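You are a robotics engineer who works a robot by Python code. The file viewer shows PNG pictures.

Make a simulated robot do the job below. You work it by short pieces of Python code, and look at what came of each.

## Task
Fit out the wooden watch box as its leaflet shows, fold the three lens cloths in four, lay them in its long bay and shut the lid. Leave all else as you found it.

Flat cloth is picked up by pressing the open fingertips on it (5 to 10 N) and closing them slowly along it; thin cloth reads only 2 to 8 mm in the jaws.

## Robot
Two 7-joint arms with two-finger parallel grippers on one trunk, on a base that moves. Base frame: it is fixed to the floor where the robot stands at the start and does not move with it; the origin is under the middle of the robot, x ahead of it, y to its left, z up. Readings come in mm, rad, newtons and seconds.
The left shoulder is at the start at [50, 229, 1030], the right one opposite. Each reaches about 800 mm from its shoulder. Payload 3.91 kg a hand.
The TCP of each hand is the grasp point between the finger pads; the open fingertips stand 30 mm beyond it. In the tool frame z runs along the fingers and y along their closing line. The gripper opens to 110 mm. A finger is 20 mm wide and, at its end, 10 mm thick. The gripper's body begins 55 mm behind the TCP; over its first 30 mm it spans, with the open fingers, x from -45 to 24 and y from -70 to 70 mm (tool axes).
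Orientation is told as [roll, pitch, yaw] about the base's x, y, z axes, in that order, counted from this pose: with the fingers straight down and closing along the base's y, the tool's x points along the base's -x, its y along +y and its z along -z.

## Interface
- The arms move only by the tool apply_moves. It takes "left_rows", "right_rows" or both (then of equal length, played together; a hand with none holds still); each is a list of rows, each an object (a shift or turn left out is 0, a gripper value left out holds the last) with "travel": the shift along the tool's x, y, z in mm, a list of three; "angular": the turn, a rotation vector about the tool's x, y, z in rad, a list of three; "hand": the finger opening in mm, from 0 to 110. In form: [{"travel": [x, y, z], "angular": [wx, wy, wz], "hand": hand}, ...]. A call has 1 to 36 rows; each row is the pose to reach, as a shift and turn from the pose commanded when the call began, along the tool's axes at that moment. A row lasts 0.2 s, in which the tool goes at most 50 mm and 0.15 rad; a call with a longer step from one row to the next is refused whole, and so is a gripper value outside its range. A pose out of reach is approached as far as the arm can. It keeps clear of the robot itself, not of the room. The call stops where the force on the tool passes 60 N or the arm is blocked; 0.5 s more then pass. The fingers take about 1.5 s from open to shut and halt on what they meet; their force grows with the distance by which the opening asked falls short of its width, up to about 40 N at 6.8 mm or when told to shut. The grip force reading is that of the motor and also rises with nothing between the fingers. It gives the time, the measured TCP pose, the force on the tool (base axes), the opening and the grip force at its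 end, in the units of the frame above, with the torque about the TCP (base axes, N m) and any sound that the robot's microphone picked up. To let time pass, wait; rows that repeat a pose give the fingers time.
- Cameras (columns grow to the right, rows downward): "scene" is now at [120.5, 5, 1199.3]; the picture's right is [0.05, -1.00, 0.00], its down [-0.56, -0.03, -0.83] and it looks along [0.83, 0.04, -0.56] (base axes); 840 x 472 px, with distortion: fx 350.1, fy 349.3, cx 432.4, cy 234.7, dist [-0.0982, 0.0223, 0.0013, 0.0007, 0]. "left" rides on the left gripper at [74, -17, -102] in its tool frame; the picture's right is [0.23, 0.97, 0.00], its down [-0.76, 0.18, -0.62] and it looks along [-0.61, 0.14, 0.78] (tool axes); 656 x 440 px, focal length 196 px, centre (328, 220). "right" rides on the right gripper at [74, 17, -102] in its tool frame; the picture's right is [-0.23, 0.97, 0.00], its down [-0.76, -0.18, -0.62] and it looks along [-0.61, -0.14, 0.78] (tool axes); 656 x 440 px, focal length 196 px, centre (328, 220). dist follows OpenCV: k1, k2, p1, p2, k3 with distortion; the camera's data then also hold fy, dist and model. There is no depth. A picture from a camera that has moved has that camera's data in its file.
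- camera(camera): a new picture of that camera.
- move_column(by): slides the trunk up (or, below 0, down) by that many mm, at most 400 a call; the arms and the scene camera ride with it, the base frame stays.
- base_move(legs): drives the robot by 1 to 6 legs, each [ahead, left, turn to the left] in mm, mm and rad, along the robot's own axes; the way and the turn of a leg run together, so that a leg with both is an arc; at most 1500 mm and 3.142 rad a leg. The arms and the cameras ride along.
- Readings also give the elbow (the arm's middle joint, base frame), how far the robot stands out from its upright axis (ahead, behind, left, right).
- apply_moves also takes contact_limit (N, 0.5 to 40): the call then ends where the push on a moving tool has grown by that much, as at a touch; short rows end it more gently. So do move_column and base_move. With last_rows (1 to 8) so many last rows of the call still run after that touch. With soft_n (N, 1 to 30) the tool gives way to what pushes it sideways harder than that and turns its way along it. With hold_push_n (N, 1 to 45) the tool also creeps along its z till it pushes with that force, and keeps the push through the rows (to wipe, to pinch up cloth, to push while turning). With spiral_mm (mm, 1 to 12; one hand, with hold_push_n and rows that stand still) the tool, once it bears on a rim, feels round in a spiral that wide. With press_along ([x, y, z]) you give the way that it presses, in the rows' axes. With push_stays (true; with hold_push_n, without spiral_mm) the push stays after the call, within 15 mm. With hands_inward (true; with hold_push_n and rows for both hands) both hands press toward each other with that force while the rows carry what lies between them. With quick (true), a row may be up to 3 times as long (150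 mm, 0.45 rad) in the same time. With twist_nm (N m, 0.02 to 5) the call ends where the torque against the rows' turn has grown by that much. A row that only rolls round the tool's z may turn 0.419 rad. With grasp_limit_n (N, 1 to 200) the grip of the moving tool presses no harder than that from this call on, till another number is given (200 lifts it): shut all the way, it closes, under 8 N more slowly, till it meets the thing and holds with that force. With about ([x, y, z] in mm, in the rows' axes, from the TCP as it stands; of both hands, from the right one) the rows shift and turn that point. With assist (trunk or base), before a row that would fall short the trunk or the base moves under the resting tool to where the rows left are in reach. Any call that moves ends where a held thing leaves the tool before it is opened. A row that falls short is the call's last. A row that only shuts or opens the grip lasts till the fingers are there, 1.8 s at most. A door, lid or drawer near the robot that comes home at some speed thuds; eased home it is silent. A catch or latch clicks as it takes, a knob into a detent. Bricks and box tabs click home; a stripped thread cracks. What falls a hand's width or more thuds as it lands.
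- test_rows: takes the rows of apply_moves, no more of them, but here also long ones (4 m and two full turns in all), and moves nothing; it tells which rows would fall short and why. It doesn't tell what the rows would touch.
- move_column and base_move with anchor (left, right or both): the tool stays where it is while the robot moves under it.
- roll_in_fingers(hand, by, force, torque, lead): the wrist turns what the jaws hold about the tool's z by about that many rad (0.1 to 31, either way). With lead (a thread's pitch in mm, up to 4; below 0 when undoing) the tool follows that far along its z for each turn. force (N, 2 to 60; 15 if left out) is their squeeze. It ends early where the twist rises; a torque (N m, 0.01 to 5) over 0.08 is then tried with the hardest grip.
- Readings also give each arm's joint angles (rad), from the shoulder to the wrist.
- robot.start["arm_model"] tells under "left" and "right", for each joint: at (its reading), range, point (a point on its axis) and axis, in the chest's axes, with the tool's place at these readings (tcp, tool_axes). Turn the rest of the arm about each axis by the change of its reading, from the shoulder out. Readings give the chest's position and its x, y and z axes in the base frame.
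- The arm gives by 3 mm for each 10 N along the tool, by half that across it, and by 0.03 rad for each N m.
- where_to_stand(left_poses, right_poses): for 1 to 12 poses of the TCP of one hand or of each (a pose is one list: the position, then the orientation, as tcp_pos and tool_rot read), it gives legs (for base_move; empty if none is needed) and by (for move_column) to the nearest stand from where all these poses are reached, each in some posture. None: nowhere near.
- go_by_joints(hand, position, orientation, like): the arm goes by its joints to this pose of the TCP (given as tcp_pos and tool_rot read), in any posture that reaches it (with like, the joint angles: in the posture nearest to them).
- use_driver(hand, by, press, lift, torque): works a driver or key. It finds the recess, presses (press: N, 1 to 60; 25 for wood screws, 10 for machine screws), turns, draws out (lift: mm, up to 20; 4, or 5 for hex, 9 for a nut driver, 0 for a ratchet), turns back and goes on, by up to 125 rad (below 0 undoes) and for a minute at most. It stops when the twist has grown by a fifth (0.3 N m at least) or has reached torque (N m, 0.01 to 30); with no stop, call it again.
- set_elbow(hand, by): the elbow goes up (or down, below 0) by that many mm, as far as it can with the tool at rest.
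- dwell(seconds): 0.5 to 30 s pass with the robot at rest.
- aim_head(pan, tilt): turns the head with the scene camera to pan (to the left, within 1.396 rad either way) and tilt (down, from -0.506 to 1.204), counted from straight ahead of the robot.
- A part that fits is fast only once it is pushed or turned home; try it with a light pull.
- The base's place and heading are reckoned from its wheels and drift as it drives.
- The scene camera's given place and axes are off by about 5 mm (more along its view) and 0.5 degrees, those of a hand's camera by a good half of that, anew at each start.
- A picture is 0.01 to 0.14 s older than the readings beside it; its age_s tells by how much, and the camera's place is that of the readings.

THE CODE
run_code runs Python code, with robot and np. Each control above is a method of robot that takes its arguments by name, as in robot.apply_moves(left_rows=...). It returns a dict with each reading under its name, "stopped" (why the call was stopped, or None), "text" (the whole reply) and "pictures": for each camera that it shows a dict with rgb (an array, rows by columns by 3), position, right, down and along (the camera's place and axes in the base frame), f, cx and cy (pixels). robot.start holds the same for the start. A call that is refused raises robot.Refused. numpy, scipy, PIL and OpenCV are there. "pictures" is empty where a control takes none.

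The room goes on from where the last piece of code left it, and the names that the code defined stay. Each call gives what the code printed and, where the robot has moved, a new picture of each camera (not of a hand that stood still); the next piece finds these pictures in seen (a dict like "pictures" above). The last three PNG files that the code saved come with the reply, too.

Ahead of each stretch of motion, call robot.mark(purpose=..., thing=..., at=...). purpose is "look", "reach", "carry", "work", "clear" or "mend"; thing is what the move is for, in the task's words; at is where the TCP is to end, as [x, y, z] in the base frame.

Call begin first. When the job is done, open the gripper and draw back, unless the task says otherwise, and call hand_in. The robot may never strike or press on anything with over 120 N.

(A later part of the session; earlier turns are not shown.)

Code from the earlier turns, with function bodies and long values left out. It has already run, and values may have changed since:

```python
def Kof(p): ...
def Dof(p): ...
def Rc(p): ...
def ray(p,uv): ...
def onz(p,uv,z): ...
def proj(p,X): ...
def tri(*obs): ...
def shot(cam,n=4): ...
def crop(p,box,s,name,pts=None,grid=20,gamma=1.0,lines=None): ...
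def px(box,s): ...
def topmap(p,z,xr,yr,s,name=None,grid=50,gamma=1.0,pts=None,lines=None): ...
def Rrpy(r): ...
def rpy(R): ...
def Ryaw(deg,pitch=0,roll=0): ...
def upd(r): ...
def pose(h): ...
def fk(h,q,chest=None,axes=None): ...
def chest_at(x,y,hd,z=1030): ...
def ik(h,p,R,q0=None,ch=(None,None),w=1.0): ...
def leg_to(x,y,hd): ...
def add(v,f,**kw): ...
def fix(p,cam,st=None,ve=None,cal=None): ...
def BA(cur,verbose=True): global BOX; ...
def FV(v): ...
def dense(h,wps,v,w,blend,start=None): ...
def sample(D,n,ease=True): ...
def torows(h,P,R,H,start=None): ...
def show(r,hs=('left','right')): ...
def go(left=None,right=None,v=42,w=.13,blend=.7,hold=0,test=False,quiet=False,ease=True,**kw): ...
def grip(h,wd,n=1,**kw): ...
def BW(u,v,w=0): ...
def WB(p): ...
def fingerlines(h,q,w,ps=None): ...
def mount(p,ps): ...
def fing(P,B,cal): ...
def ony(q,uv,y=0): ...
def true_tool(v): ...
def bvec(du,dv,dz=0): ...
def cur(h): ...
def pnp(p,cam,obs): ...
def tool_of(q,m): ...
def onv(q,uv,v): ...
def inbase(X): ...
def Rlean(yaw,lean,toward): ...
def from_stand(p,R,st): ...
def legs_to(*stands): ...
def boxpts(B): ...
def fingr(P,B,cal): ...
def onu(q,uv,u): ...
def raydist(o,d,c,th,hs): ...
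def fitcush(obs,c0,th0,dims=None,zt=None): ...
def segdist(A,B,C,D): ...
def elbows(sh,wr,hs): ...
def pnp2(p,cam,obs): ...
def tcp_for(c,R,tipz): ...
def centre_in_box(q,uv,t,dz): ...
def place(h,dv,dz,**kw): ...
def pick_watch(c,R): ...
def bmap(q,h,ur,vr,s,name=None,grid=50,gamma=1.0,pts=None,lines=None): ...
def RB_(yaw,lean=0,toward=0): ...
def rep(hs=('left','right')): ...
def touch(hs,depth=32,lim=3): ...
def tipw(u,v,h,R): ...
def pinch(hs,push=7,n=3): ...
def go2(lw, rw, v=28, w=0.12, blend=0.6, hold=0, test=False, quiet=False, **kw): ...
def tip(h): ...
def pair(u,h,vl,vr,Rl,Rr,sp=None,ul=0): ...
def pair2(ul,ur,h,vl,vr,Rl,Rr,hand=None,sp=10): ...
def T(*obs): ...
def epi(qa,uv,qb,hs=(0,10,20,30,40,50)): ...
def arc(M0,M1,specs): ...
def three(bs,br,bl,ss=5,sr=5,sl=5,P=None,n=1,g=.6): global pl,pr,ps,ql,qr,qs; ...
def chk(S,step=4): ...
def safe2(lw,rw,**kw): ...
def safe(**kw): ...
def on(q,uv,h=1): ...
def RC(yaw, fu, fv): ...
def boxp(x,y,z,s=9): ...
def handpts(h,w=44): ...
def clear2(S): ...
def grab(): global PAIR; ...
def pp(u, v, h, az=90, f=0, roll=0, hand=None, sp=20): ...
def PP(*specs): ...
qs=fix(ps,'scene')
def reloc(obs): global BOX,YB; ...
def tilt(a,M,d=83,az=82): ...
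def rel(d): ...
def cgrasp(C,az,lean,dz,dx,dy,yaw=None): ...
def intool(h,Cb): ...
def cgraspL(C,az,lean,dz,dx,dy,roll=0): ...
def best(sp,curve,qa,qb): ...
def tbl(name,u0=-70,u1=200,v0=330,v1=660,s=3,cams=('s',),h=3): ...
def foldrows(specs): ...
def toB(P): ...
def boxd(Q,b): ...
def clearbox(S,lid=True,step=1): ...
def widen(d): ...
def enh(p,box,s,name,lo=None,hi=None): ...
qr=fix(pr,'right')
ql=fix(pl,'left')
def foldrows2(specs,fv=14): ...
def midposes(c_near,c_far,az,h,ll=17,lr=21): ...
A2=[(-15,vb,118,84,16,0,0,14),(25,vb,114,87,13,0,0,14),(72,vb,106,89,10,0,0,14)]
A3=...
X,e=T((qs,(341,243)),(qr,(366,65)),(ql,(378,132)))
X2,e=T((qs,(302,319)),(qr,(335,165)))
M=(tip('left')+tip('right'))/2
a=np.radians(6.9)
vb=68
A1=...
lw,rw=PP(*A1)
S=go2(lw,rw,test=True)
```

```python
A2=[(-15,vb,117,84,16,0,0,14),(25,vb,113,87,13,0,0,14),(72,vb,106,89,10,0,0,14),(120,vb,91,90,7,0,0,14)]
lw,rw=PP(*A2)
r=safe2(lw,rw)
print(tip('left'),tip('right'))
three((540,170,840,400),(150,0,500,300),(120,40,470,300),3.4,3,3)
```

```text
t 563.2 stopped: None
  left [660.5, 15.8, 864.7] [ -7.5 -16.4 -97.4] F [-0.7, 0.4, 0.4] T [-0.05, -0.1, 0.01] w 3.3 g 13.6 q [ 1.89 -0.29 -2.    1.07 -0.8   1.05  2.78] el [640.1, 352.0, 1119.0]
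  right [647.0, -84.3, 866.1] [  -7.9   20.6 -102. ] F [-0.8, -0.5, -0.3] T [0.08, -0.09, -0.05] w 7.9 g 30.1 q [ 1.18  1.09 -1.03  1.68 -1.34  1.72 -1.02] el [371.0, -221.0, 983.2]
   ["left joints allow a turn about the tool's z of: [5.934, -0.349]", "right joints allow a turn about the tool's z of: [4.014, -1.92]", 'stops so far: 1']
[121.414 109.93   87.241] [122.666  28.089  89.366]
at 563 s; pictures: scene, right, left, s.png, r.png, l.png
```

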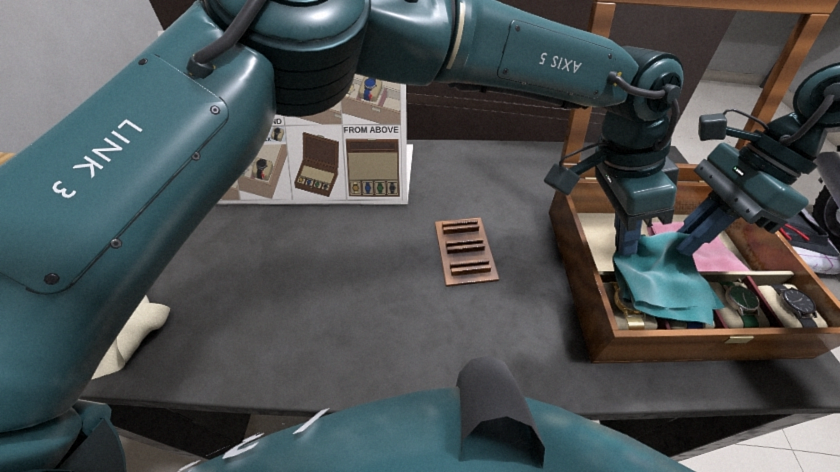

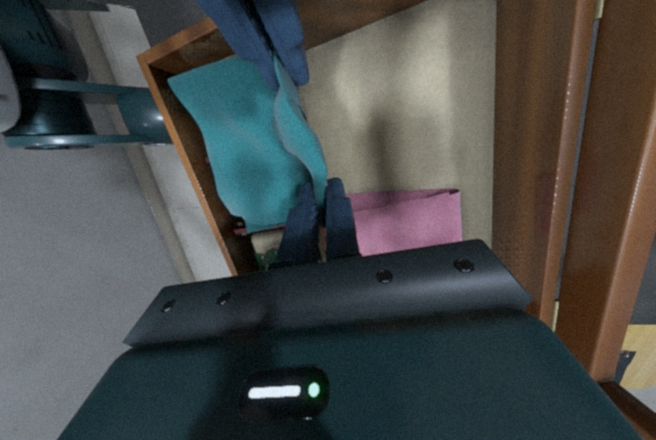

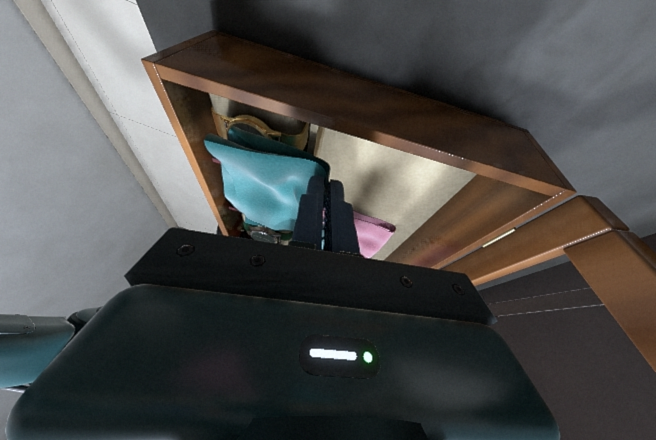

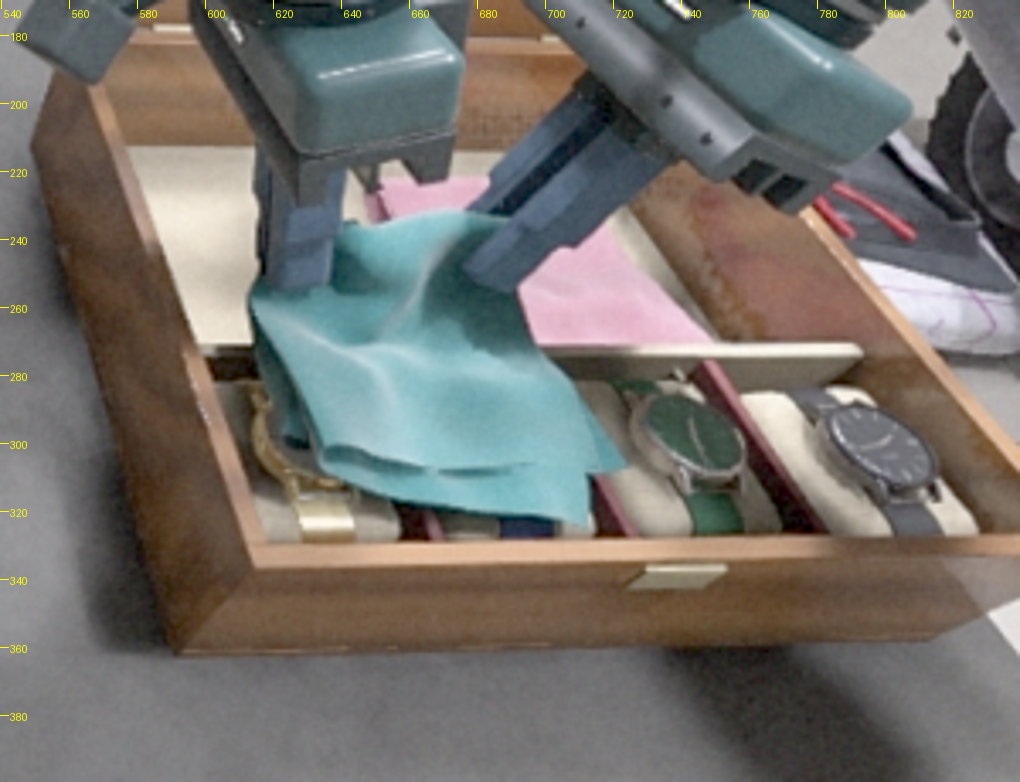

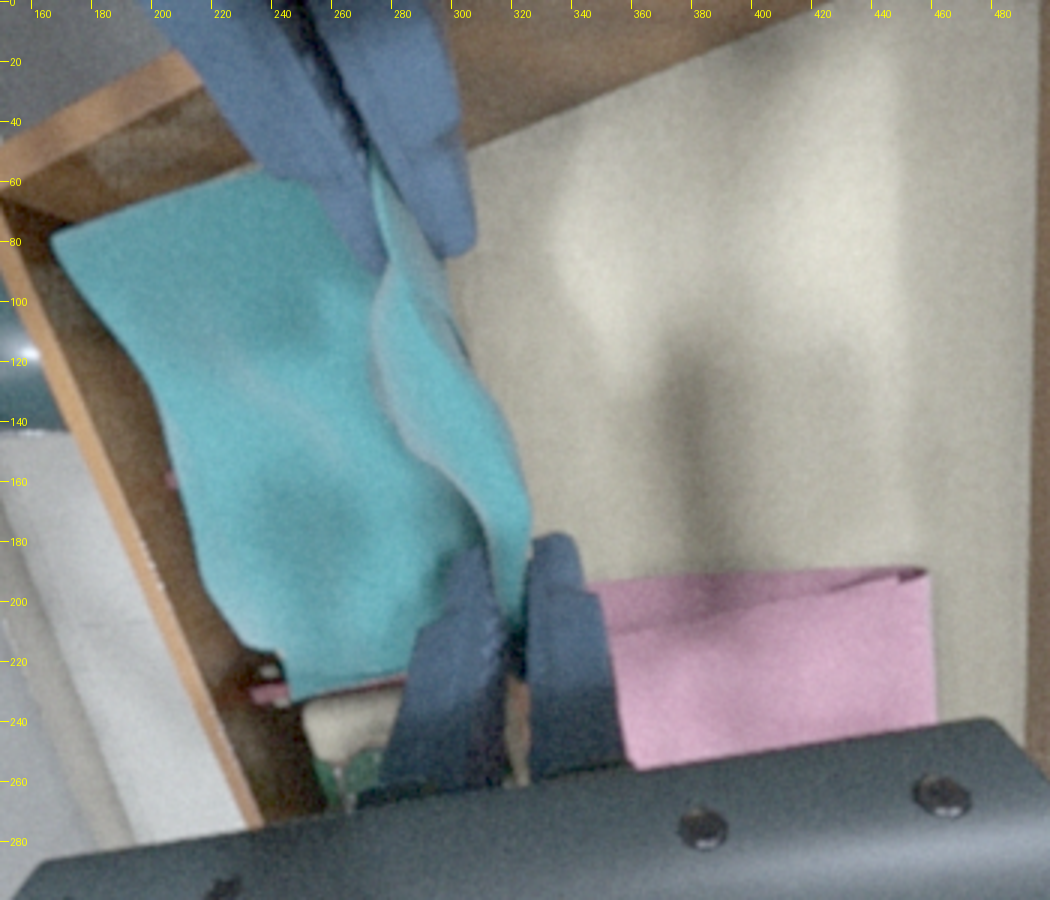

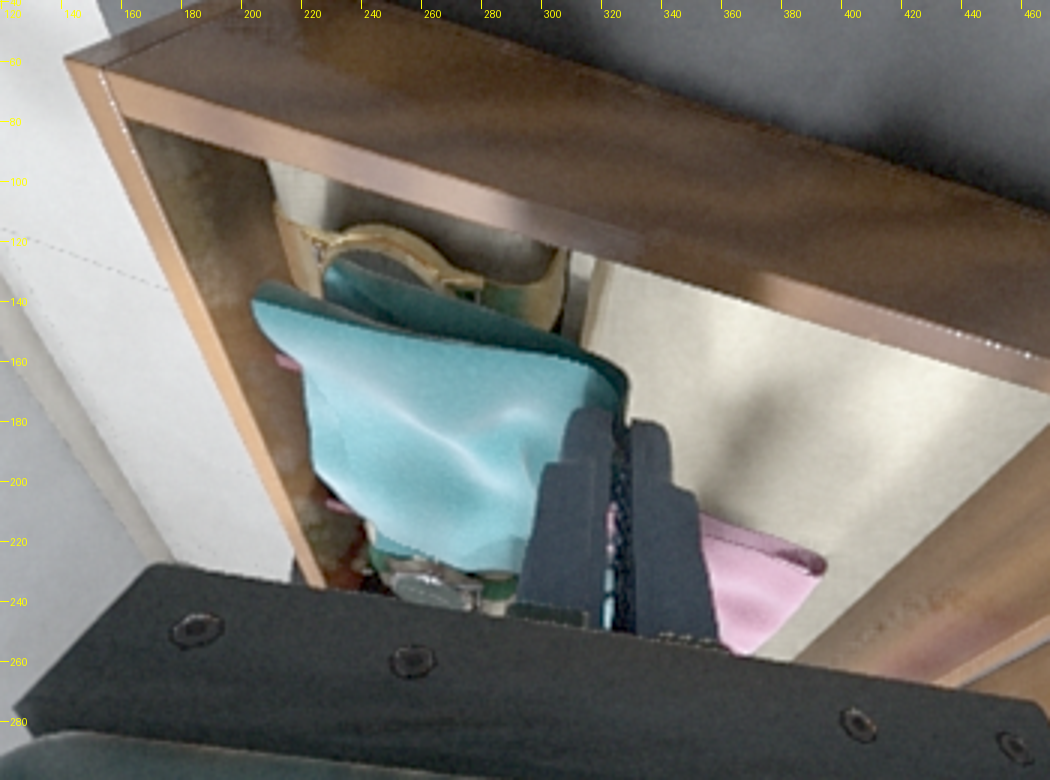

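```python
print(T((qs,(635,302)),(qr,(167,79)),(ql,(204,139))))
print(T((qs,(722,307)),(qr,(247,232))))
print(T((qs,(711,324)),(qr,(228,213))))
print(on(qs,(711,324),66),on(qs,(722,307),66),on(qs,(635,305),72))
A3=[(152,vb,70,90,4,0,0,12),(182,vb,54,90,0,0,0,10),(201,vb,37,90,-4,0,0,8),(206,vb,26,90,-7,0,0,6)]
lw,rw=PP(*A3)
S=go2(lw,rw,test=True);clearbox(S);chk(S,4)
```

```text
(array([ 34.2, 127.4,  91.4]), array([1.6, 3.1, 3.1]))
(array([34.9,  4.5, 74.4]), array([2.2, 2.2]))
(array([15.9, 24.8, 67. ]), array([2.1, 2.1]))
[16.7 26.4 66. ] [39.9 -0.8 66. ] [ 40.7 117.8  72. ]
13 rows; every row is in reach
left {'lw': (14, 12), 'rw': (244, 12), 'fw': (106, 0), 'bw': (32, 12), 'long': (29, 1), 'watch': (22, 0), 'floor': (13, 12), 'lid': (14, 12)}
right {'lw': (114, 12), 'rw': (101, 12), 'fw': (98, 1), 'bw': (22, 12), 'long': (29, 1), 'watch': (23, 0), 'floor': (14, 12), 'lid': (13, 12)}
left 0 [125. 109.  87.] [ 1.89 -0.3  -2.01  1.06 -0.8   1.05  2.78] 0.0 [ 56. 448. 369.]
left 4 [164. 109.  63.] [ 1.83 -0.33 -2.06  0.94 -0.85  1.04  2.7 ] 0.0 [ 57. 438. 349.]
left 8 [194. 109.  43.] [ 1.78 -0.36 -2.11  0.86 -0.9   0.99  2.66] 0.0 [ 56. 430. 334.]
left 12 [206. 109.  25.] [ 1.77 -0.37 -2.16  0.88 -0.96  0.9   2.69] 0.0 [ 55. 427. 329.]
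left -1 [206. 109.  25.] [ 1.77 -0.37 -2.16  0.88 -0.96  0.9   2.69] 0.0 [ 55. 427. 329.]
right 0 [126.  27.  88.] [ 1.18  1.1  -1.03  1.68 -1.35  1.71 -1.03] 0.0 [-128. -157.  234.]
right 4 [164.  27.  64.] [ 1.16  1.02 -1.04  1.57 -1.43  1.63 -1.11] 0.0 [-110. -146.  224.]
right 8 [194.  27.  44.] [ 1.13  0.98 -1.05  1.51 -1.49  1.52 -1.18] 0.0 [-102. -139.  215.]
right 12 [206.  27.  27.] [ 1.09  0.99 -1.05  1.52 -1.53  1.42 -1.22] 0.0 [-106. -140.  208.]
right -1 [206.  27.  27.] [ 1.09  0.99 -1.05  1.52 -1.53  1.42 -1.22] 0.0 [-106. -140.  208.]
sep [83, 83, 83, 83, 83, 83, 83, 83, 83, 83, 83, 83, 83]
at 563 s; pictures: scene
```

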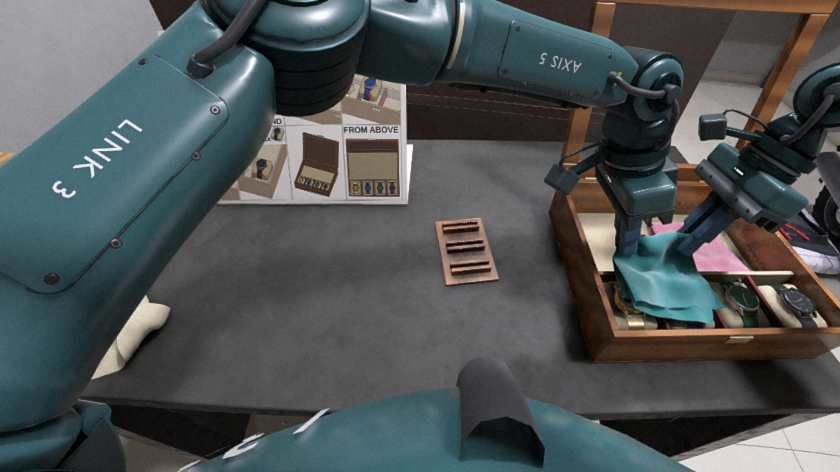

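```python
A3=[(152,vb,70,90,3,0,0,12),(184,vb,55,90,-2,0,0,10),(206,vb,39,90,-7,0,0,8),(213,vb,27,90,-11,0,0,6)]
A4=[(215,vb,29,90,-12,0,26,6),(226,vb,40,90,-16,0,26,8),(230,vb,60,90,-18,0,26,12),(208,vb,108,90,-14,0,26,20)]
lw,rw=PP(*A3)
S=go2(lw,rw,test=True);clearbox(S);chk(S,6)
lw,rw=PP(*(A3+A4))
S=go2(lw,rw,test=True);clearbox(S);chk(S,6)
```

```text
13 rows; every row is in reach
left {'lw': (11, 12), 'rw': (244, 12), 'fw': (106, 0), 'bw': (36, 12), 'long': (29, 1), 'watch': (22, 0), 'floor': (13, 12), 'lid': (14, 12)}
right {'lw': (114, 12), 'rw': (99, 12), 'fw': (98, 2), 'bw': (26, 12), 'long': (29, 1), 'watch': (23, 0), 'floor': (14, 12), 'lid': (12, 12)}
left 0 [126. 109.  86.] [ 1.89 -0.3  -2.01  1.07 -0.81  1.05  2.78] 0.0 [ 56. 447. 370.]
left 6 [185. 109.  53.] [ 1.82 -0.34 -2.1   0.92 -0.9   0.98  2.69] 0.0 [ 56. 434. 345.]
left 12 [213. 109.  26.] [ 1.8  -0.38 -2.2   0.92 -1.    0.84  2.74] 0.0 [ 53. 427. 337.]
left -1 [213. 109.  26.] [ 1.8  -0.38 -2.2   0.92 -1.    0.84  2.74] 0.0 [ 53. 427. 337.]
right 0 [126.  27.  88.] [ 1.17  1.1  -1.02  1.68 -1.35  1.7  -1.03] 0.0 [-128. -157.  234.]
right 6 [185.  27.  55.] [ 1.14  1.01 -1.04  1.55 -1.48  1.54 -1.16] 0.0 [-108. -144.  220.]
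right 12 [213.  27.  28.] [ 1.07  1.01 -1.04  1.55 -1.56  1.35 -1.23] 0.0 [-113. -143.  208.]
right -1 [213.  27.  28.] [ 1.07  1.01 -1.04  1.55 -1.56  1.35 -1.23] 0.0 [-113. -143.  208.]
sep [83, 83, 83, 83, 83, 83, 83, 83, 83, 83, 83, 83, 83]
21 rows; every row is in reach
left {'lw': (11, 12), 'rw': (244, 13), 'fw': (106, 0), 'bw': (14, 16), 'long': (29, 1), 'watch': (22, 0), 'floor': (13, 12), 'lid': (13, 14)}
right {'lw': (113, 13), 'rw': (99, 12), 'fw': (98, 2), 'bw': (14, 16), 'long': (29, 1), 'watch': (23, 0), 'floor': (14, 12), 'lid': (11, 15)}
left 0 [126. 109.  87.] [ 1.89 -0.3  -2.01  1.07 -0.81  1.05  2.78] 0.0 [ 56. 448. 370.]
left 6 [184. 109.  54.] [ 1.82 -0.34 -2.1   0.92 -0.9   0.99  2.69] 0.0 [ 56. 434. 345.]
left 12 [214. 109.  27.] [ 1.8  -0.38 -2.2   0.92 -1.    0.84  2.75] 0.0 [ 53. 427. 339.]
left 18 [218. 109.  86.] [ 1.95 -0.35 -2.17  1.01 -1.01  0.86  2.8 ] 0.0 [ 45. 433. 380.]
left -1 [208. 109. 107.] [ 1.99 -0.34 -2.12  1.02 -0.98  0.91  2.79] 0.0 [ 43. 437. 392.]
right 0 [126.  27.  88.] [ 1.17  1.1  -1.02  1.68 -1.35  1.7  -1.03] 0.0 [-128. -157.  234.]
right 6 [184.  27.  55.] [ 1.14  1.01 -1.04  1.55 -1.48  1.55 -1.16] 0.0 [-108. -144.  220.]
right 12 [214.  27.  29.] [ 1.07  1.01 -1.04  1.56 -1.56  1.35 -1.23] 0.0 [-113. -144.  208.]
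right 18 [218.  27.  87.] [ 1.15  1.05 -0.99  1.62 -1.54  1.39 -1.19] 0.0 [-117. -150.  225.]
right -1 [208.  27. 109.] [ 1.19  1.05 -0.98  1.64 -1.51  1.46 -1.16] 0.0 [-116. -151.  233.]
sep [83, 83, 83, 83, 83, 83, 83, 83, 83, 83, 83, 83, 83, 83, 83, 83, 83, 83, 83, 83, 83]
at 563 s; pictures: scene
```

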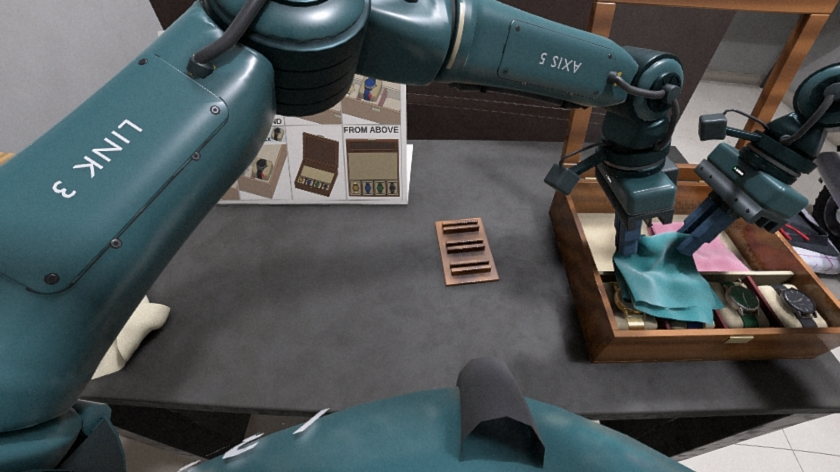

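```python
lw,rw=PP(*A3)
r=safe2(lw,rw,contact_limit=6)
print(tip('left'),tip('right'))
three((540,150,840,380),(120,0,470,300),(120,40,470,300),3.4,3,3)
```

```text
t 568.0 stopped: None
  left [744.4, 4.8, 800.6] [  11.1  -16.1 -102.5] F [0.2, 0.3, -0.2] T [-0.05, 0.02, -0.03] w 3.3 g 13.5 q [ 1.75 -0.35 -2.12  0.92 -1.11  0.88  2.77] el [640.0, 337.0, 1073.9]
  right [730.4, -96.4, 801.8] [ 11.2  20.6 -95.1] F [0.3, 0.3, -0.2] T [-0.03, 0.0, 0.05] w 7.7 g 30.0 q [ 1.07  0.99 -1.03  1.54 -1.56  1.36 -1.23] el [392.1, -207.1, 954.0]
   ["left joints allow a turn about the tool's z of: [5.76, -0.175]", "right joints allow a turn about the tool's z of: [4.189, -1.745]", 'stops so far: 1']
[214.983 110.835  23.393] [215.613  27.885  25.321]
at 568 s; pictures: scene, right, left, s.png, r.png, l.png
```

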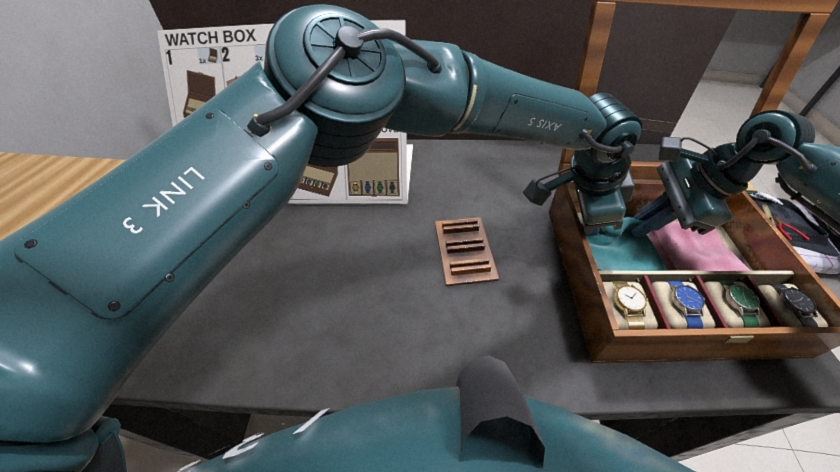

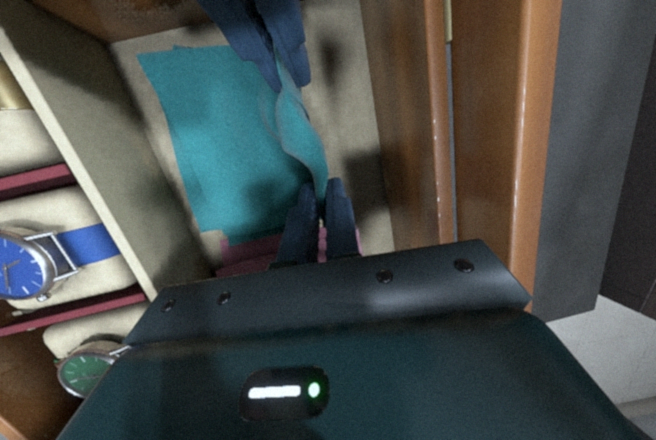

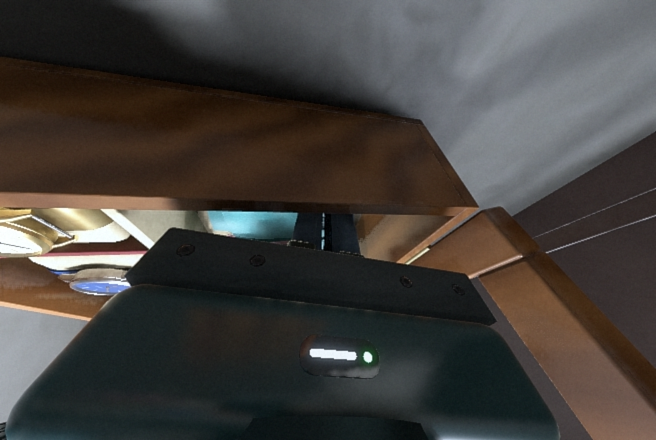

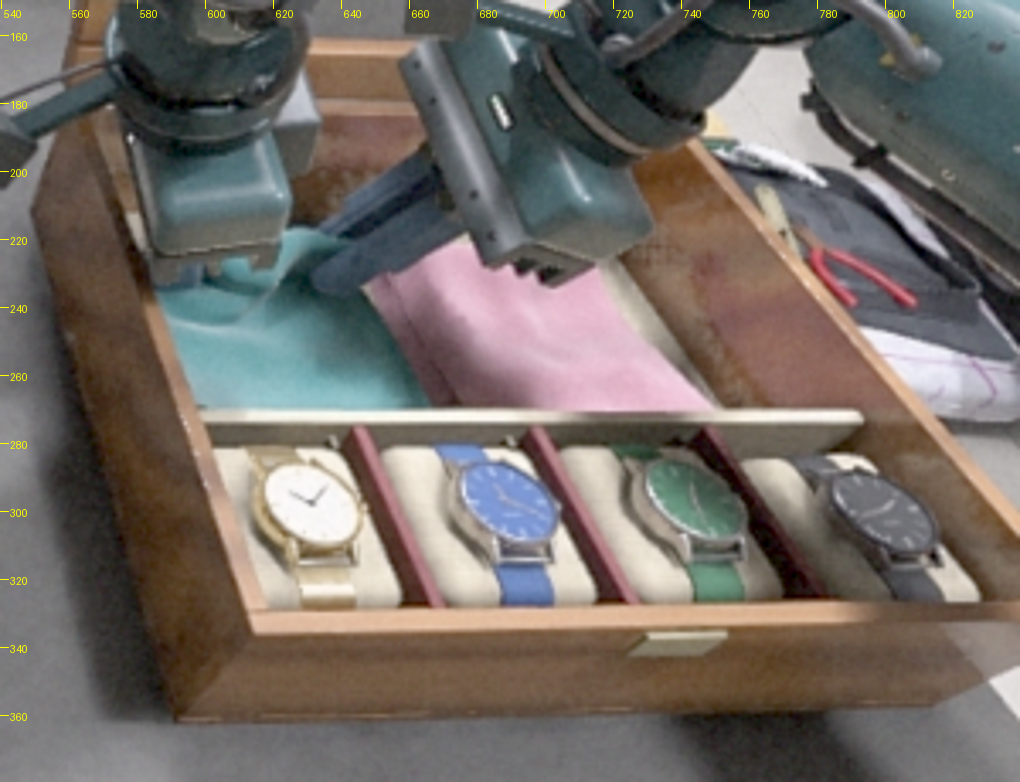

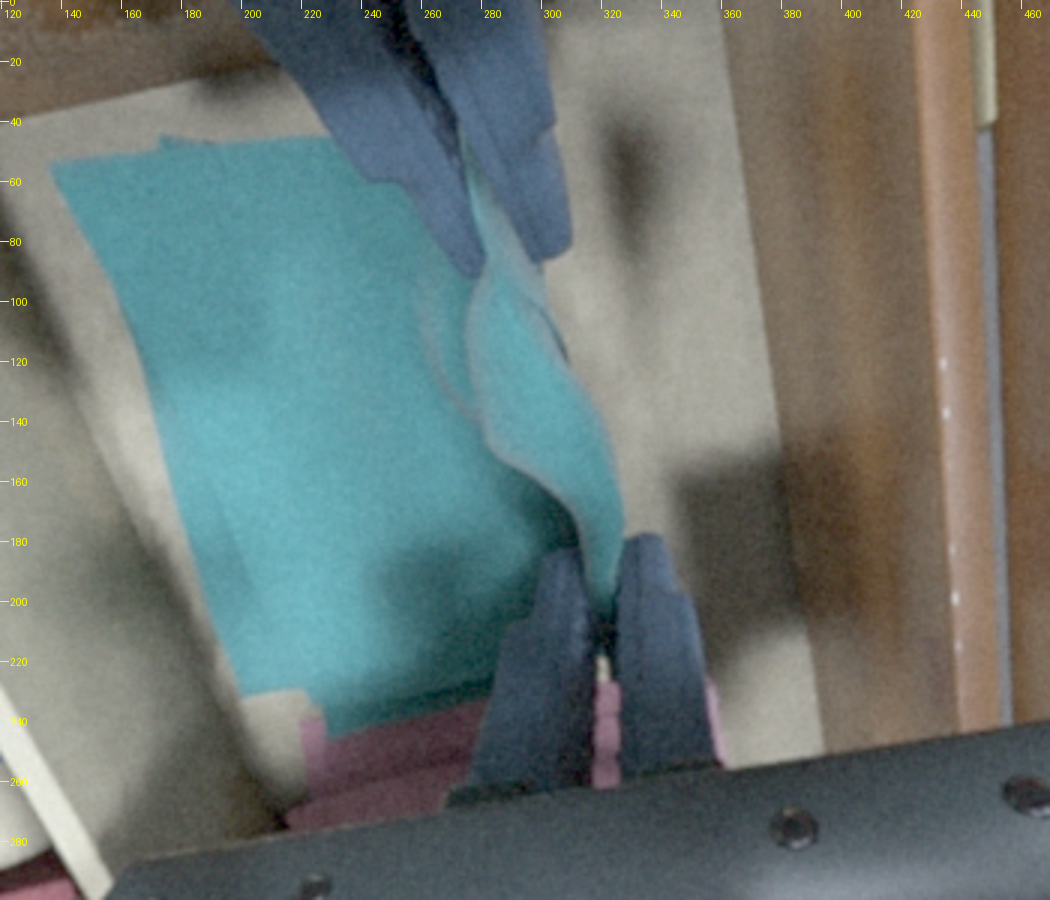

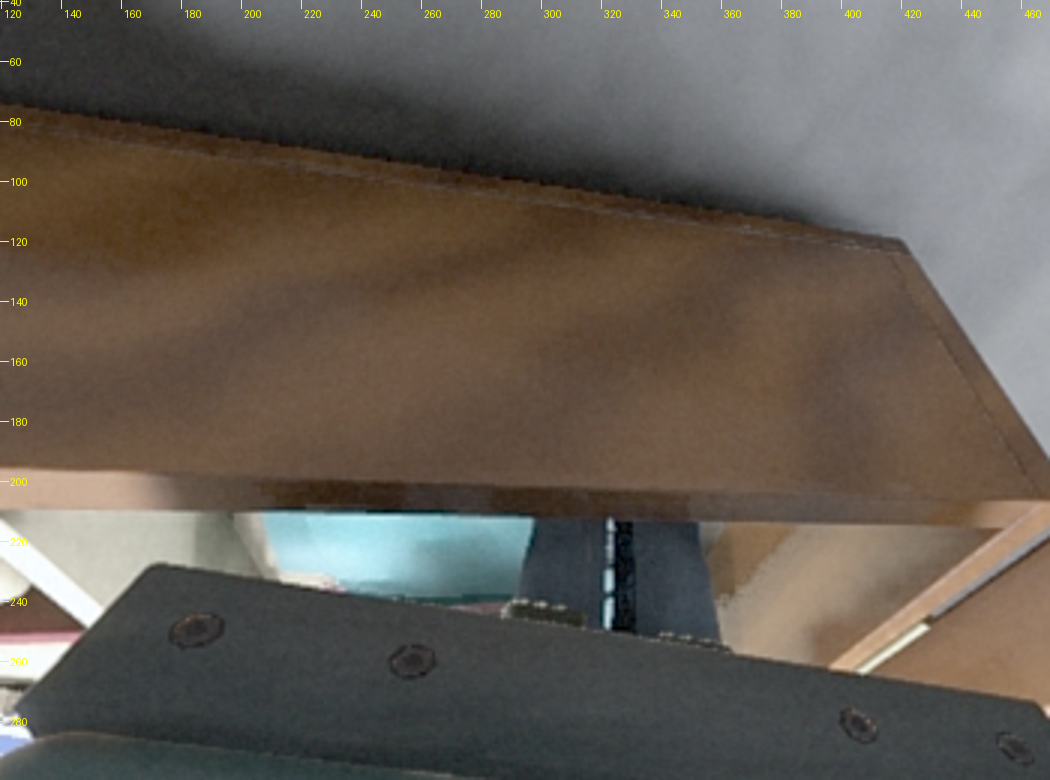

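```python
A4=[(214,vb,29,90,-12,0,28,6),(225,vb,40,90,-16,0,28,7),(229,vb,60,90,-18,0,28,12),(205,vb,112,90,-14,0,28,20)]
lw,rw=PP(*A4)
robot.mark(purpose='clear',thing='teal lens cloth in the long bay',at=lw[-1][0].round().tolist())
r=safe2(lw[:1],rw[:1],hold=3,quiet=True)
if r: r=safe2(lw[1:],rw[1:])
print(tip('left'),tip('right'))
three((540,150,840,380),(170,40,470,300),(180,80,430,300),3.4,3.4,4)
```

```text
t 571.2 stopped: None
  left [734.5, 5.5, 885.3] [  14.2  -15.9 -103.3] F [0.1, 0.1, -0.4] T [-0.03, -0.01, -0.02] w 28.2 g 0.1 q [ 1.92 -0.29 -1.99  1.03 -1.16  0.98  2.85] el [638.0, 353.1, 1125.0]
  right [721.2, -95.3, 886.6] [ 14.4  20.4 -94.1] F [0.1, 0.4, -0.4] T [-0.03, -0.02, 0.03] w 27.7 g 0.1 q [ 1.19  1.04 -0.96  1.64 -1.51  1.48 -1.16] el [385.0, -216.0, 980.9]
   ["left joints allow a turn about the tool's z of: [5.76, -0.175]", "right joints allow a turn about the tool's z of: [4.189, -1.745]", 'stops so far: 1']
[206.553 110.089 108.411] [207.807  27.664 110.438]
at 571 s; pictures: scene, right, left, s.png, r.png, l.png
```

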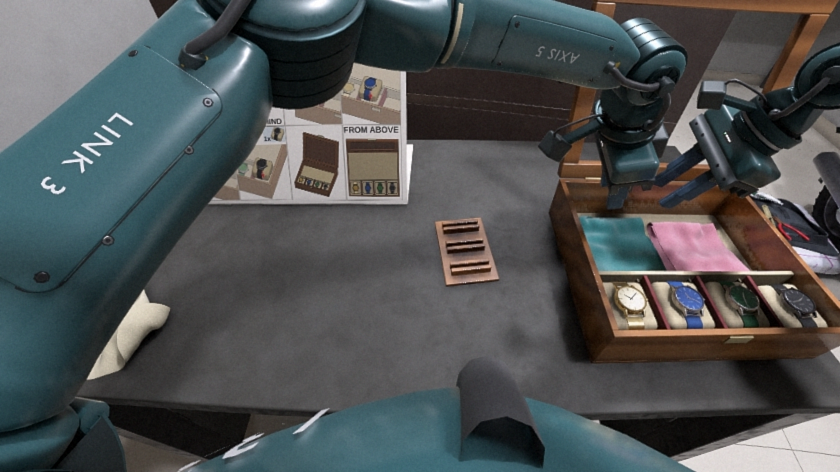

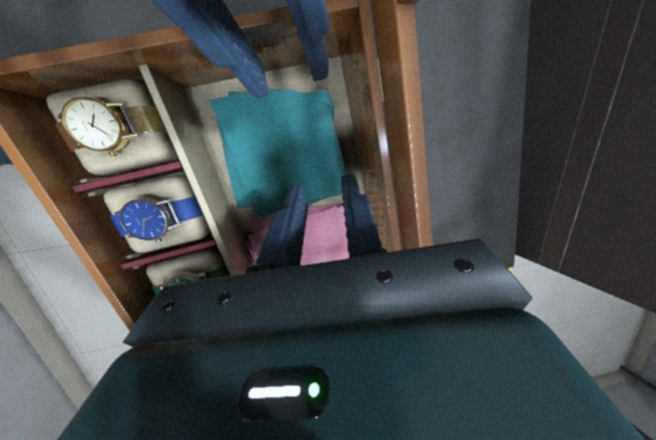

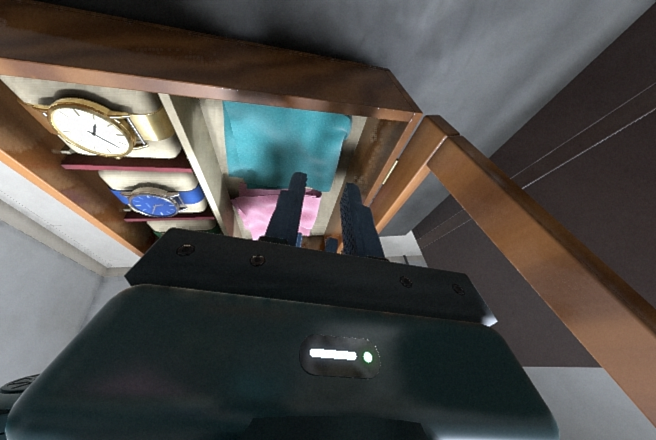

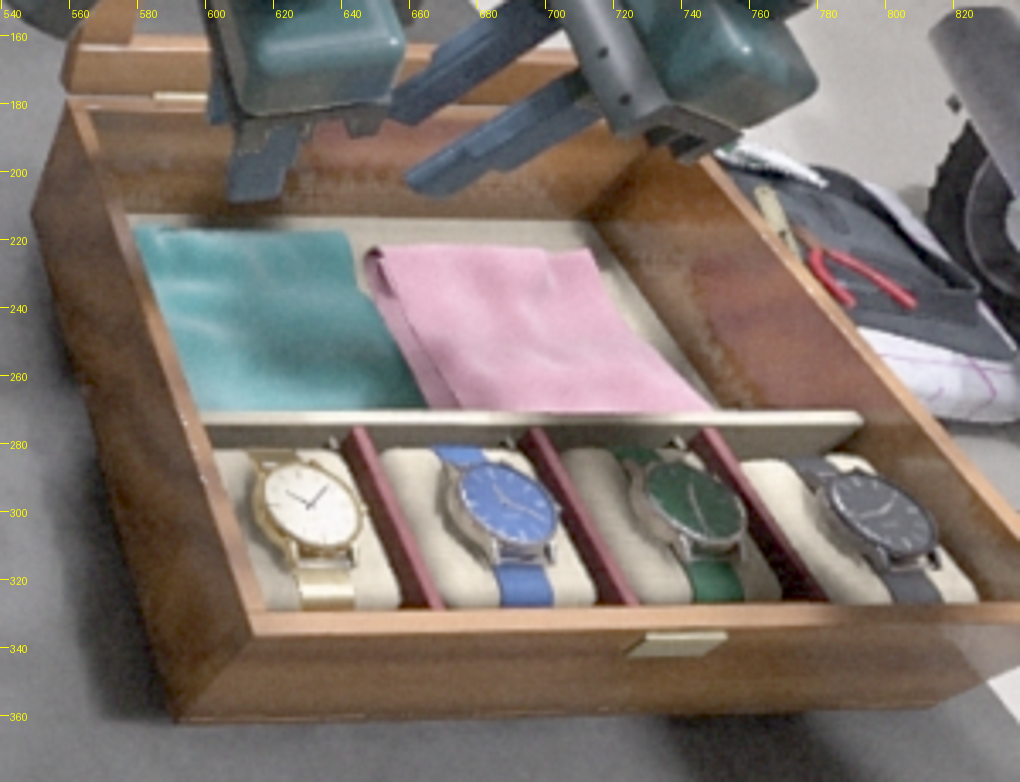

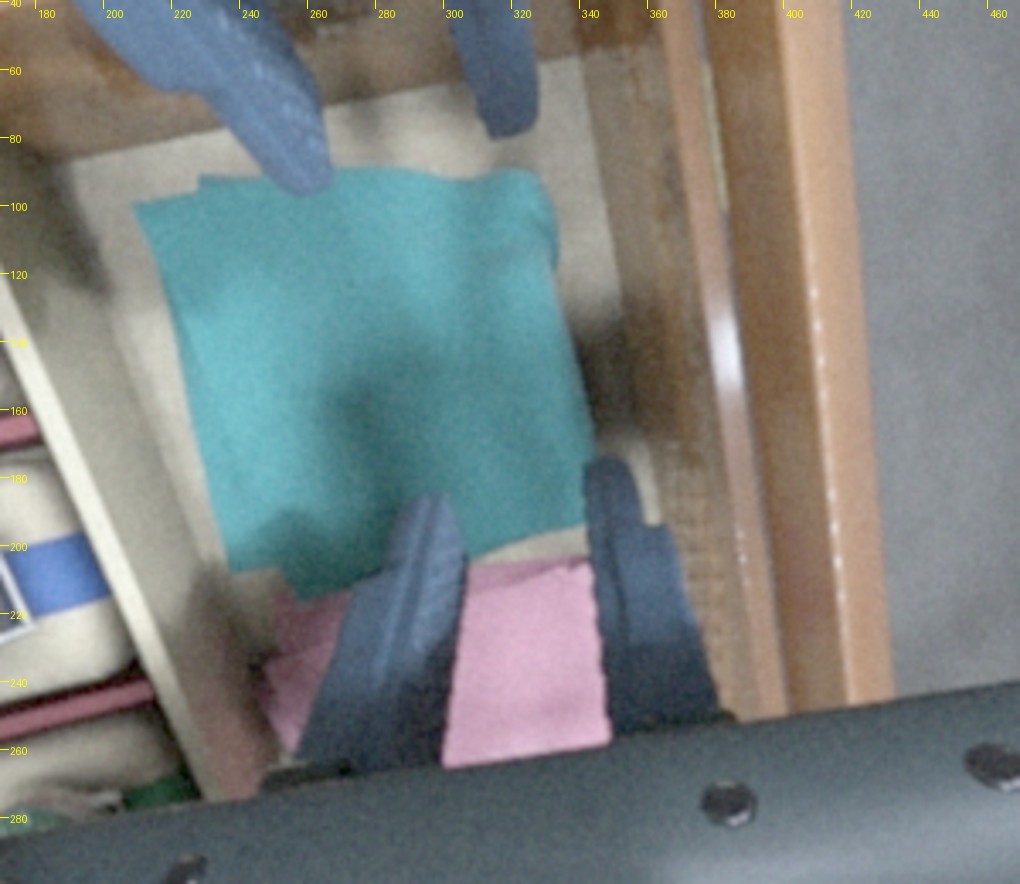

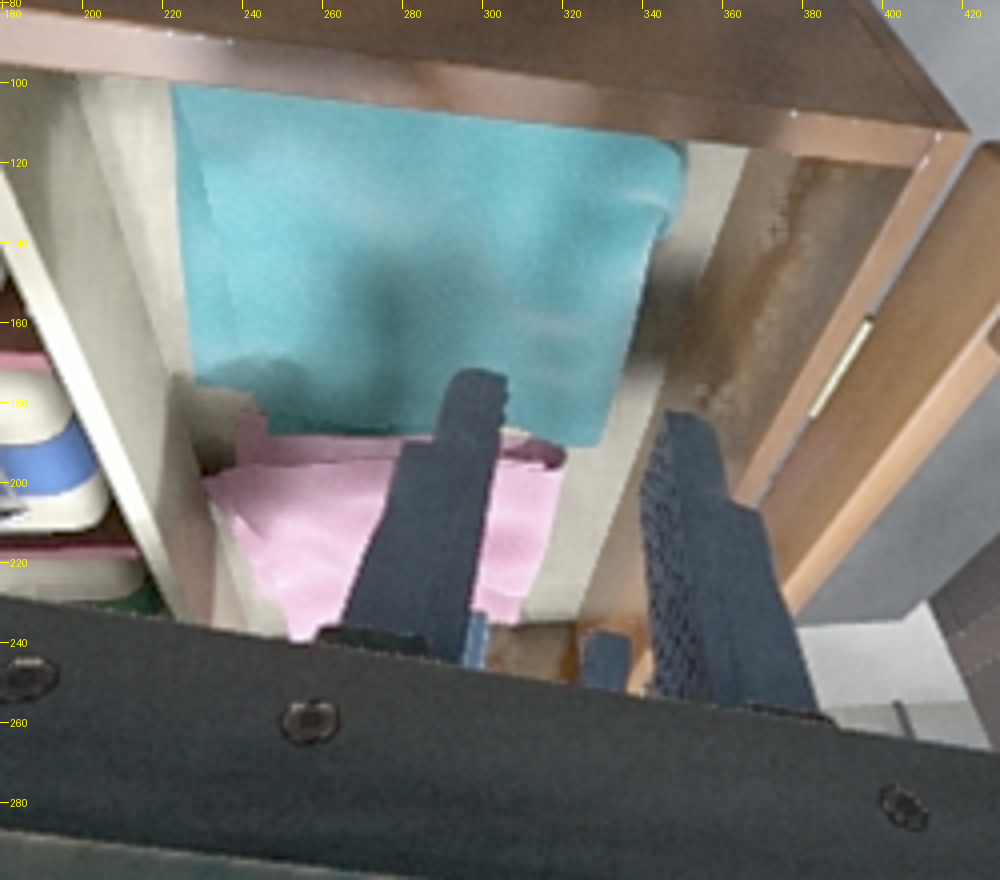

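```python
Ra=RC(268,-10,12);Rb=RC(215,0,8);Rc_=RC(140,0,8);Rh=RB_(75,10,80)
lw=[(tipw(170,190,160,Ra),Ra,29,44),(tipw(115,430,180,Rb),Rb,29,46),(tipw(65,670,175,Rc_),Rc_,29,46),(tipw(22,850,135,Rh),Rh,29,40)]
R1=RC(272,-12,-24);R2=RB_(270,38,-92);R3=RB_(270,46,-92);R4=RB_(270,50,-92)
rw=[(tipw(175,90,160,R1),R1,28),(tipw(130,210,180,R2),R2,28),(tipw(100,300,180,R3),R3,28),(tipw(88,360,175,R4),R4,28)]
S=go2(lw,rw,w=.145,test=True);print(clear2(S));chk(S,4);clearbox(S)
```

```text
27 rows; left hand would fall short: row 25, 26, 27 (row 25: joint 2, 7 at its end (1 is at the shoulder); short by 3.0 mm and 1.222 rad; another posture of the arm reaches the last pose; with assist the robot looks for a place from which the rows are in reach)
[28, 35, 45, 59, 72, 88, 105, 123, 143, 164, 186, 210, 232, 248, 261, 276, 294, 313, 333, 340, 348, 357, 368, 382, 393, 402, 407]
left 0 [197. 129. 123.] [ 1.97 -0.23 -1.98  1.14 -1.14  1.    2.88] 0.0 [ 56. 465. 394.]
left 4 [150. 274. 167.] [ 2.13  0.22 -1.92  1.67 -1.11  1.11  2.62] 0.0 [ 55. 604. 442.]
left 8 [117. 421. 179.] [ 2.16  0.67 -1.88  1.98 -1.1   1.32  1.93] 0.0 [ 19. 737. 421.]
left 12 [ 94. 530. 178.] [ 2.17  1.05 -1.87  2.15 -1.14  1.49  1.21] 0.0 [-46. 826. 376.]
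left 16 [ 72. 635. 176.] [ 2.2   1.42 -1.84  2.19 -1.2   1.69  0.38] 0.0 [-129.  877.  319.]
left 20 [ 50. 731. 161.] [ 2.21  1.7  -1.82  2.11 -1.3   1.86 -0.51] 0.0 [-199.  889.  268.]
left 24 [ 29. 823. 141.] [ 2.2   1.87 -1.8   1.93 -1.42  1.97 -1.42] 0.0 [-241.  885.  238.]
left -1 [ 22. 850. 135.] [ 2.18  1.9  -1.78  1.86 -1.46  1.99 -1.7 ] 0.0 [-249.  884.  236.]
right 0 [198.  42. 124.] [ 1.2   1.05 -0.95  1.69 -1.49  1.49 -1.1 ] 0.0 [-116. -151.  235.]
right 4 [159. 132. 167.] [ 1.26  0.97 -0.93  1.85 -1.36  1.53 -0.83] 0.0 [ -92. -139.  239.]
right 8 [132. 205. 179.] [ 1.25  0.87 -0.93  1.9  -1.26  1.47 -0.65] 0.0 [ -69. -121.  229.]
right 12 [117. 248. 180.] [ 1.23  0.82 -0.94  1.97 -1.28  1.38 -0.56] 0.0 [ -59. -111.  221.]
right 16 [104. 287. 180.] [ 1.2   0.77 -0.95  2.03 -1.33  1.29 -0.47] 0.0 [-48. -99. 212.]
right 20 [ 96. 320. 178.] [ 1.19  0.7  -0.98  2.07 -1.39  1.22 -0.39] 0.0 [-36. -85. 204.]
right 24 [ 90. 351. 176.] [ 1.18  0.64 -1.01  2.08 -1.45  1.17 -0.33] 0.0 [-24. -69. 197.]
right -1 [ 88. 360. 175.] [ 1.18  0.62 -1.02  2.08 -1.48  1.15 -0.31] 0.0 [-21. -63. 195.]
sep [87, 95, 107, 124, 142, 160, 179, 198, 216, 234, 250, 267, 284, 300, 317, 333, 350, 366, 382, 398, 414, 429, 445, 461, 477, 490, 496]
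left {'lw': (40, 0), 'rw': (273, 0), 'fw': (149, 0), 'bw': (67, 0), 'long': (89, 0), 'watch': (87, 0), 'floor': (107, 0), 'lid': (57, 0)}
right {'lw': (86, 5), 'rw': (152, 0), 'fw': (138, 15), 'bw': (67, 0), 'long': (90, 0), 'watch': (88, 0), 'floor': (106, 0), 'lid': (52, 0)}
at 571 s; pictures: scene
```

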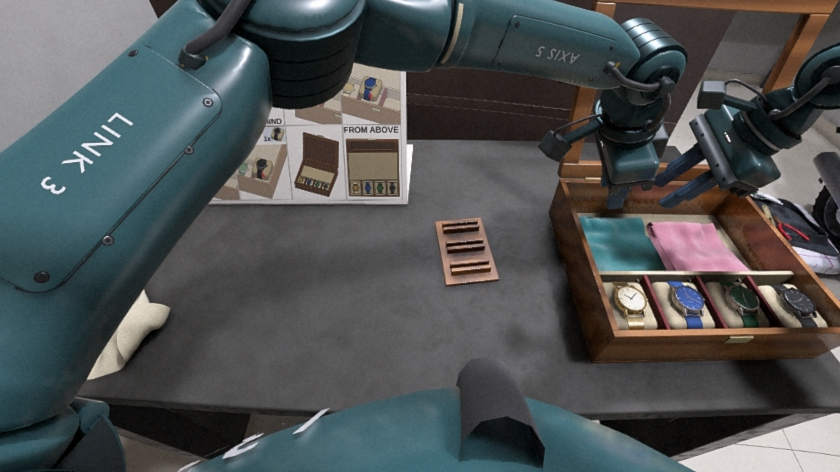

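```python
q0=np.array([2.1,1.6,-1.85,2.1,-1.3,1.7,-.8])
for (u,v,h,yaw,lean,tw) in[(22,850,135,75,0,80),(22,850,100,75,0,80),(22,840,100,90,0,80),(22,840,100,90,10,-120),(-5,885,3,40,18,40),(-5,885,3,90,18,90),(-5,885,3,160,18,160),(50,793,3,90,18,90),(50,793,3,180,18,180),(50,793,3,0,18,0),(130,888,3,0,18,0),(70,580,352,90,14,90),(70,600,300,90,14,90),(70,640,275,90,12,90),(70,640,275,268,12,90)]:
    R=RB_(yaw,lean,tw);q,e=ik('left',tipw(u,v,h,R),R,q0);print((u,v,h,yaw,lean,tw),q.round(2),round(e,1),WB(fk('left',q)[0][3]).round())
print(robot.start['arm_model']['left']['range'])
```

```text
(22, 850, 135, 75, 0, 80) [ 2.06  1.9  -1.69  2.   -1.57  1.95 -1.64] 0.0 [-255.  884.  244.]
(22, 850, 100, 75, 0, 80) [ 2.01  1.93 -1.76  2.02 -1.61  1.83 -1.65] 0.0 [-267.  882.  243.]
(22, 840, 100, 90, 0, 80) [ 2.01  1.93 -1.77  2.05 -1.61  1.83 -1.36] 0.0 [-265.  882.  243.]
(22, 840, 100, 90, 10, -120) [ 1.98  1.97 -1.74  2.19 -1.76  1.79 -1.29] 0.0 [-279.  880.  241.]
(-5, 885, 3, 40, 18, 40) [ 1.92  1.86 -2.04  1.66 -1.5   1.7  -2.52] 0.0 [-248.  886.  252.]
(-5, 885, 3, 90, 18, 90) [ 1.99  2.03 -2.01  1.7  -1.45  1.59 -1.78] 0.0 [-295.  873.  228.]
(-5, 885, 3, 160, 18, 160) [ 1.99  2.29 -1.95  1.99 -1.69  1.36 -0.53] 0.0 [-361.  838.  200.]
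(50, 793, 3, 90, 18, 90) [ 1.98  1.86 -2.11  1.88 -1.41  1.42 -1.46] 0.0 [-248.  886.  247.]
(50, 793, 3, 180, 18, 180) [ 2.1   2.12 -2.18  2.26 -1.96  1.33  0.3 ] 0.0 [-311.  861.  200.]
(50, 793, 3, 0, 18, 0) [ 1.85  1.55 -2.09  1.85 -1.51  1.63 -2.76] 0.0 [-159.  886.  282.]
(130, 888, 3, 0, 18, 0) [ 1.48  1.37 -1.68  1.36 -1.57  1.66 -2.98] 23.7 [-105.  871.  275.]
(70, 580, 352, 90, 14, 90) [ 2.41  1.1  -1.63  1.84 -0.82  1.9  -0.52] 0.0 [-82. 836. 403.]
(70, 600, 300, 90, 14, 90) [ 2.34  1.23 -1.66  1.97 -0.9   1.84 -0.57] 0.0 [-98. 856. 369.]
(70, 640, 275, 90, 12, 90) [ 2.31  1.34 -1.68  1.99 -0.99  1.89 -0.67] 0.0 [-118.  869.  344.]
(70, 640, 275, 268, 12, 90) [ 2.51  1.33 -1.9   1.99 -0.96  1.85  2.41] 0.0 [-126.  869.  355.]
[[-1.15192, 2.96706], [-0.40143, 2.56563], [-2.56563, 2.56563], [0.03491, 2.51327], [-2.86234, 2.86234], [-2.00713, 2.00713], [-3.00197, 3.00197]]
at 571 s; pictures: none, as the robot has not moved
```

```python
Ra=RC(268,-10,12);Rb=RC(215,0,8);Rc_=RC(145,0,4);Rh=RB_(88,2,88)
lw=[(tipw(170,190,160,Ra),Ra,29,44),(tipw(115,430,165,Rb),Rb,29,46),(tipw(65,660,140,Rc_),Rc_,29,46),(tipw(28,835,100,Rh),Rh,29,40)]
robot.mark(purpose='reach',thing='cream lens cloth, a corner',at=lw[-1][0].round().tolist())
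r=safe2(lw,rw,w=.145)
three((20,230,220,400),(0,0,656,440),(120,0,540,280),5,1.6,2.5,n=3,g=1)
```

```text
t 577.2 stopped: None
  left [665.6, 741.4, 876.0] [ 0.3  2.3 80.1] F [0.2, 0.1, -0.1] T [-0.01, 0.0, -0.02] w 28.2 g 0.1 q [ 2.01  1.91 -1.78  2.02 -1.57  1.82 -1.39] el [387.0, 828.0, 994.1]
  right [655.3, 238.7, 939.7] [  2.1  49.8 -97.2] F [-0.5, -0.3, 0.0] T [0.02, -0.08, -0.02] w 27.7 g 0.0 q [ 1.19  0.62 -1.04  2.07 -1.47  1.14 -0.32] el [490.9, -143.9, 945.9]
   ["left joints allow a turn about the tool's z of: [1.571, -4.363]", "right joints allow a turn about the tool's z of: [3.316, -2.618]", 'stops so far: 1']
at 577 s; pictures: scene, right, left, s.png, r.png, l.png
```

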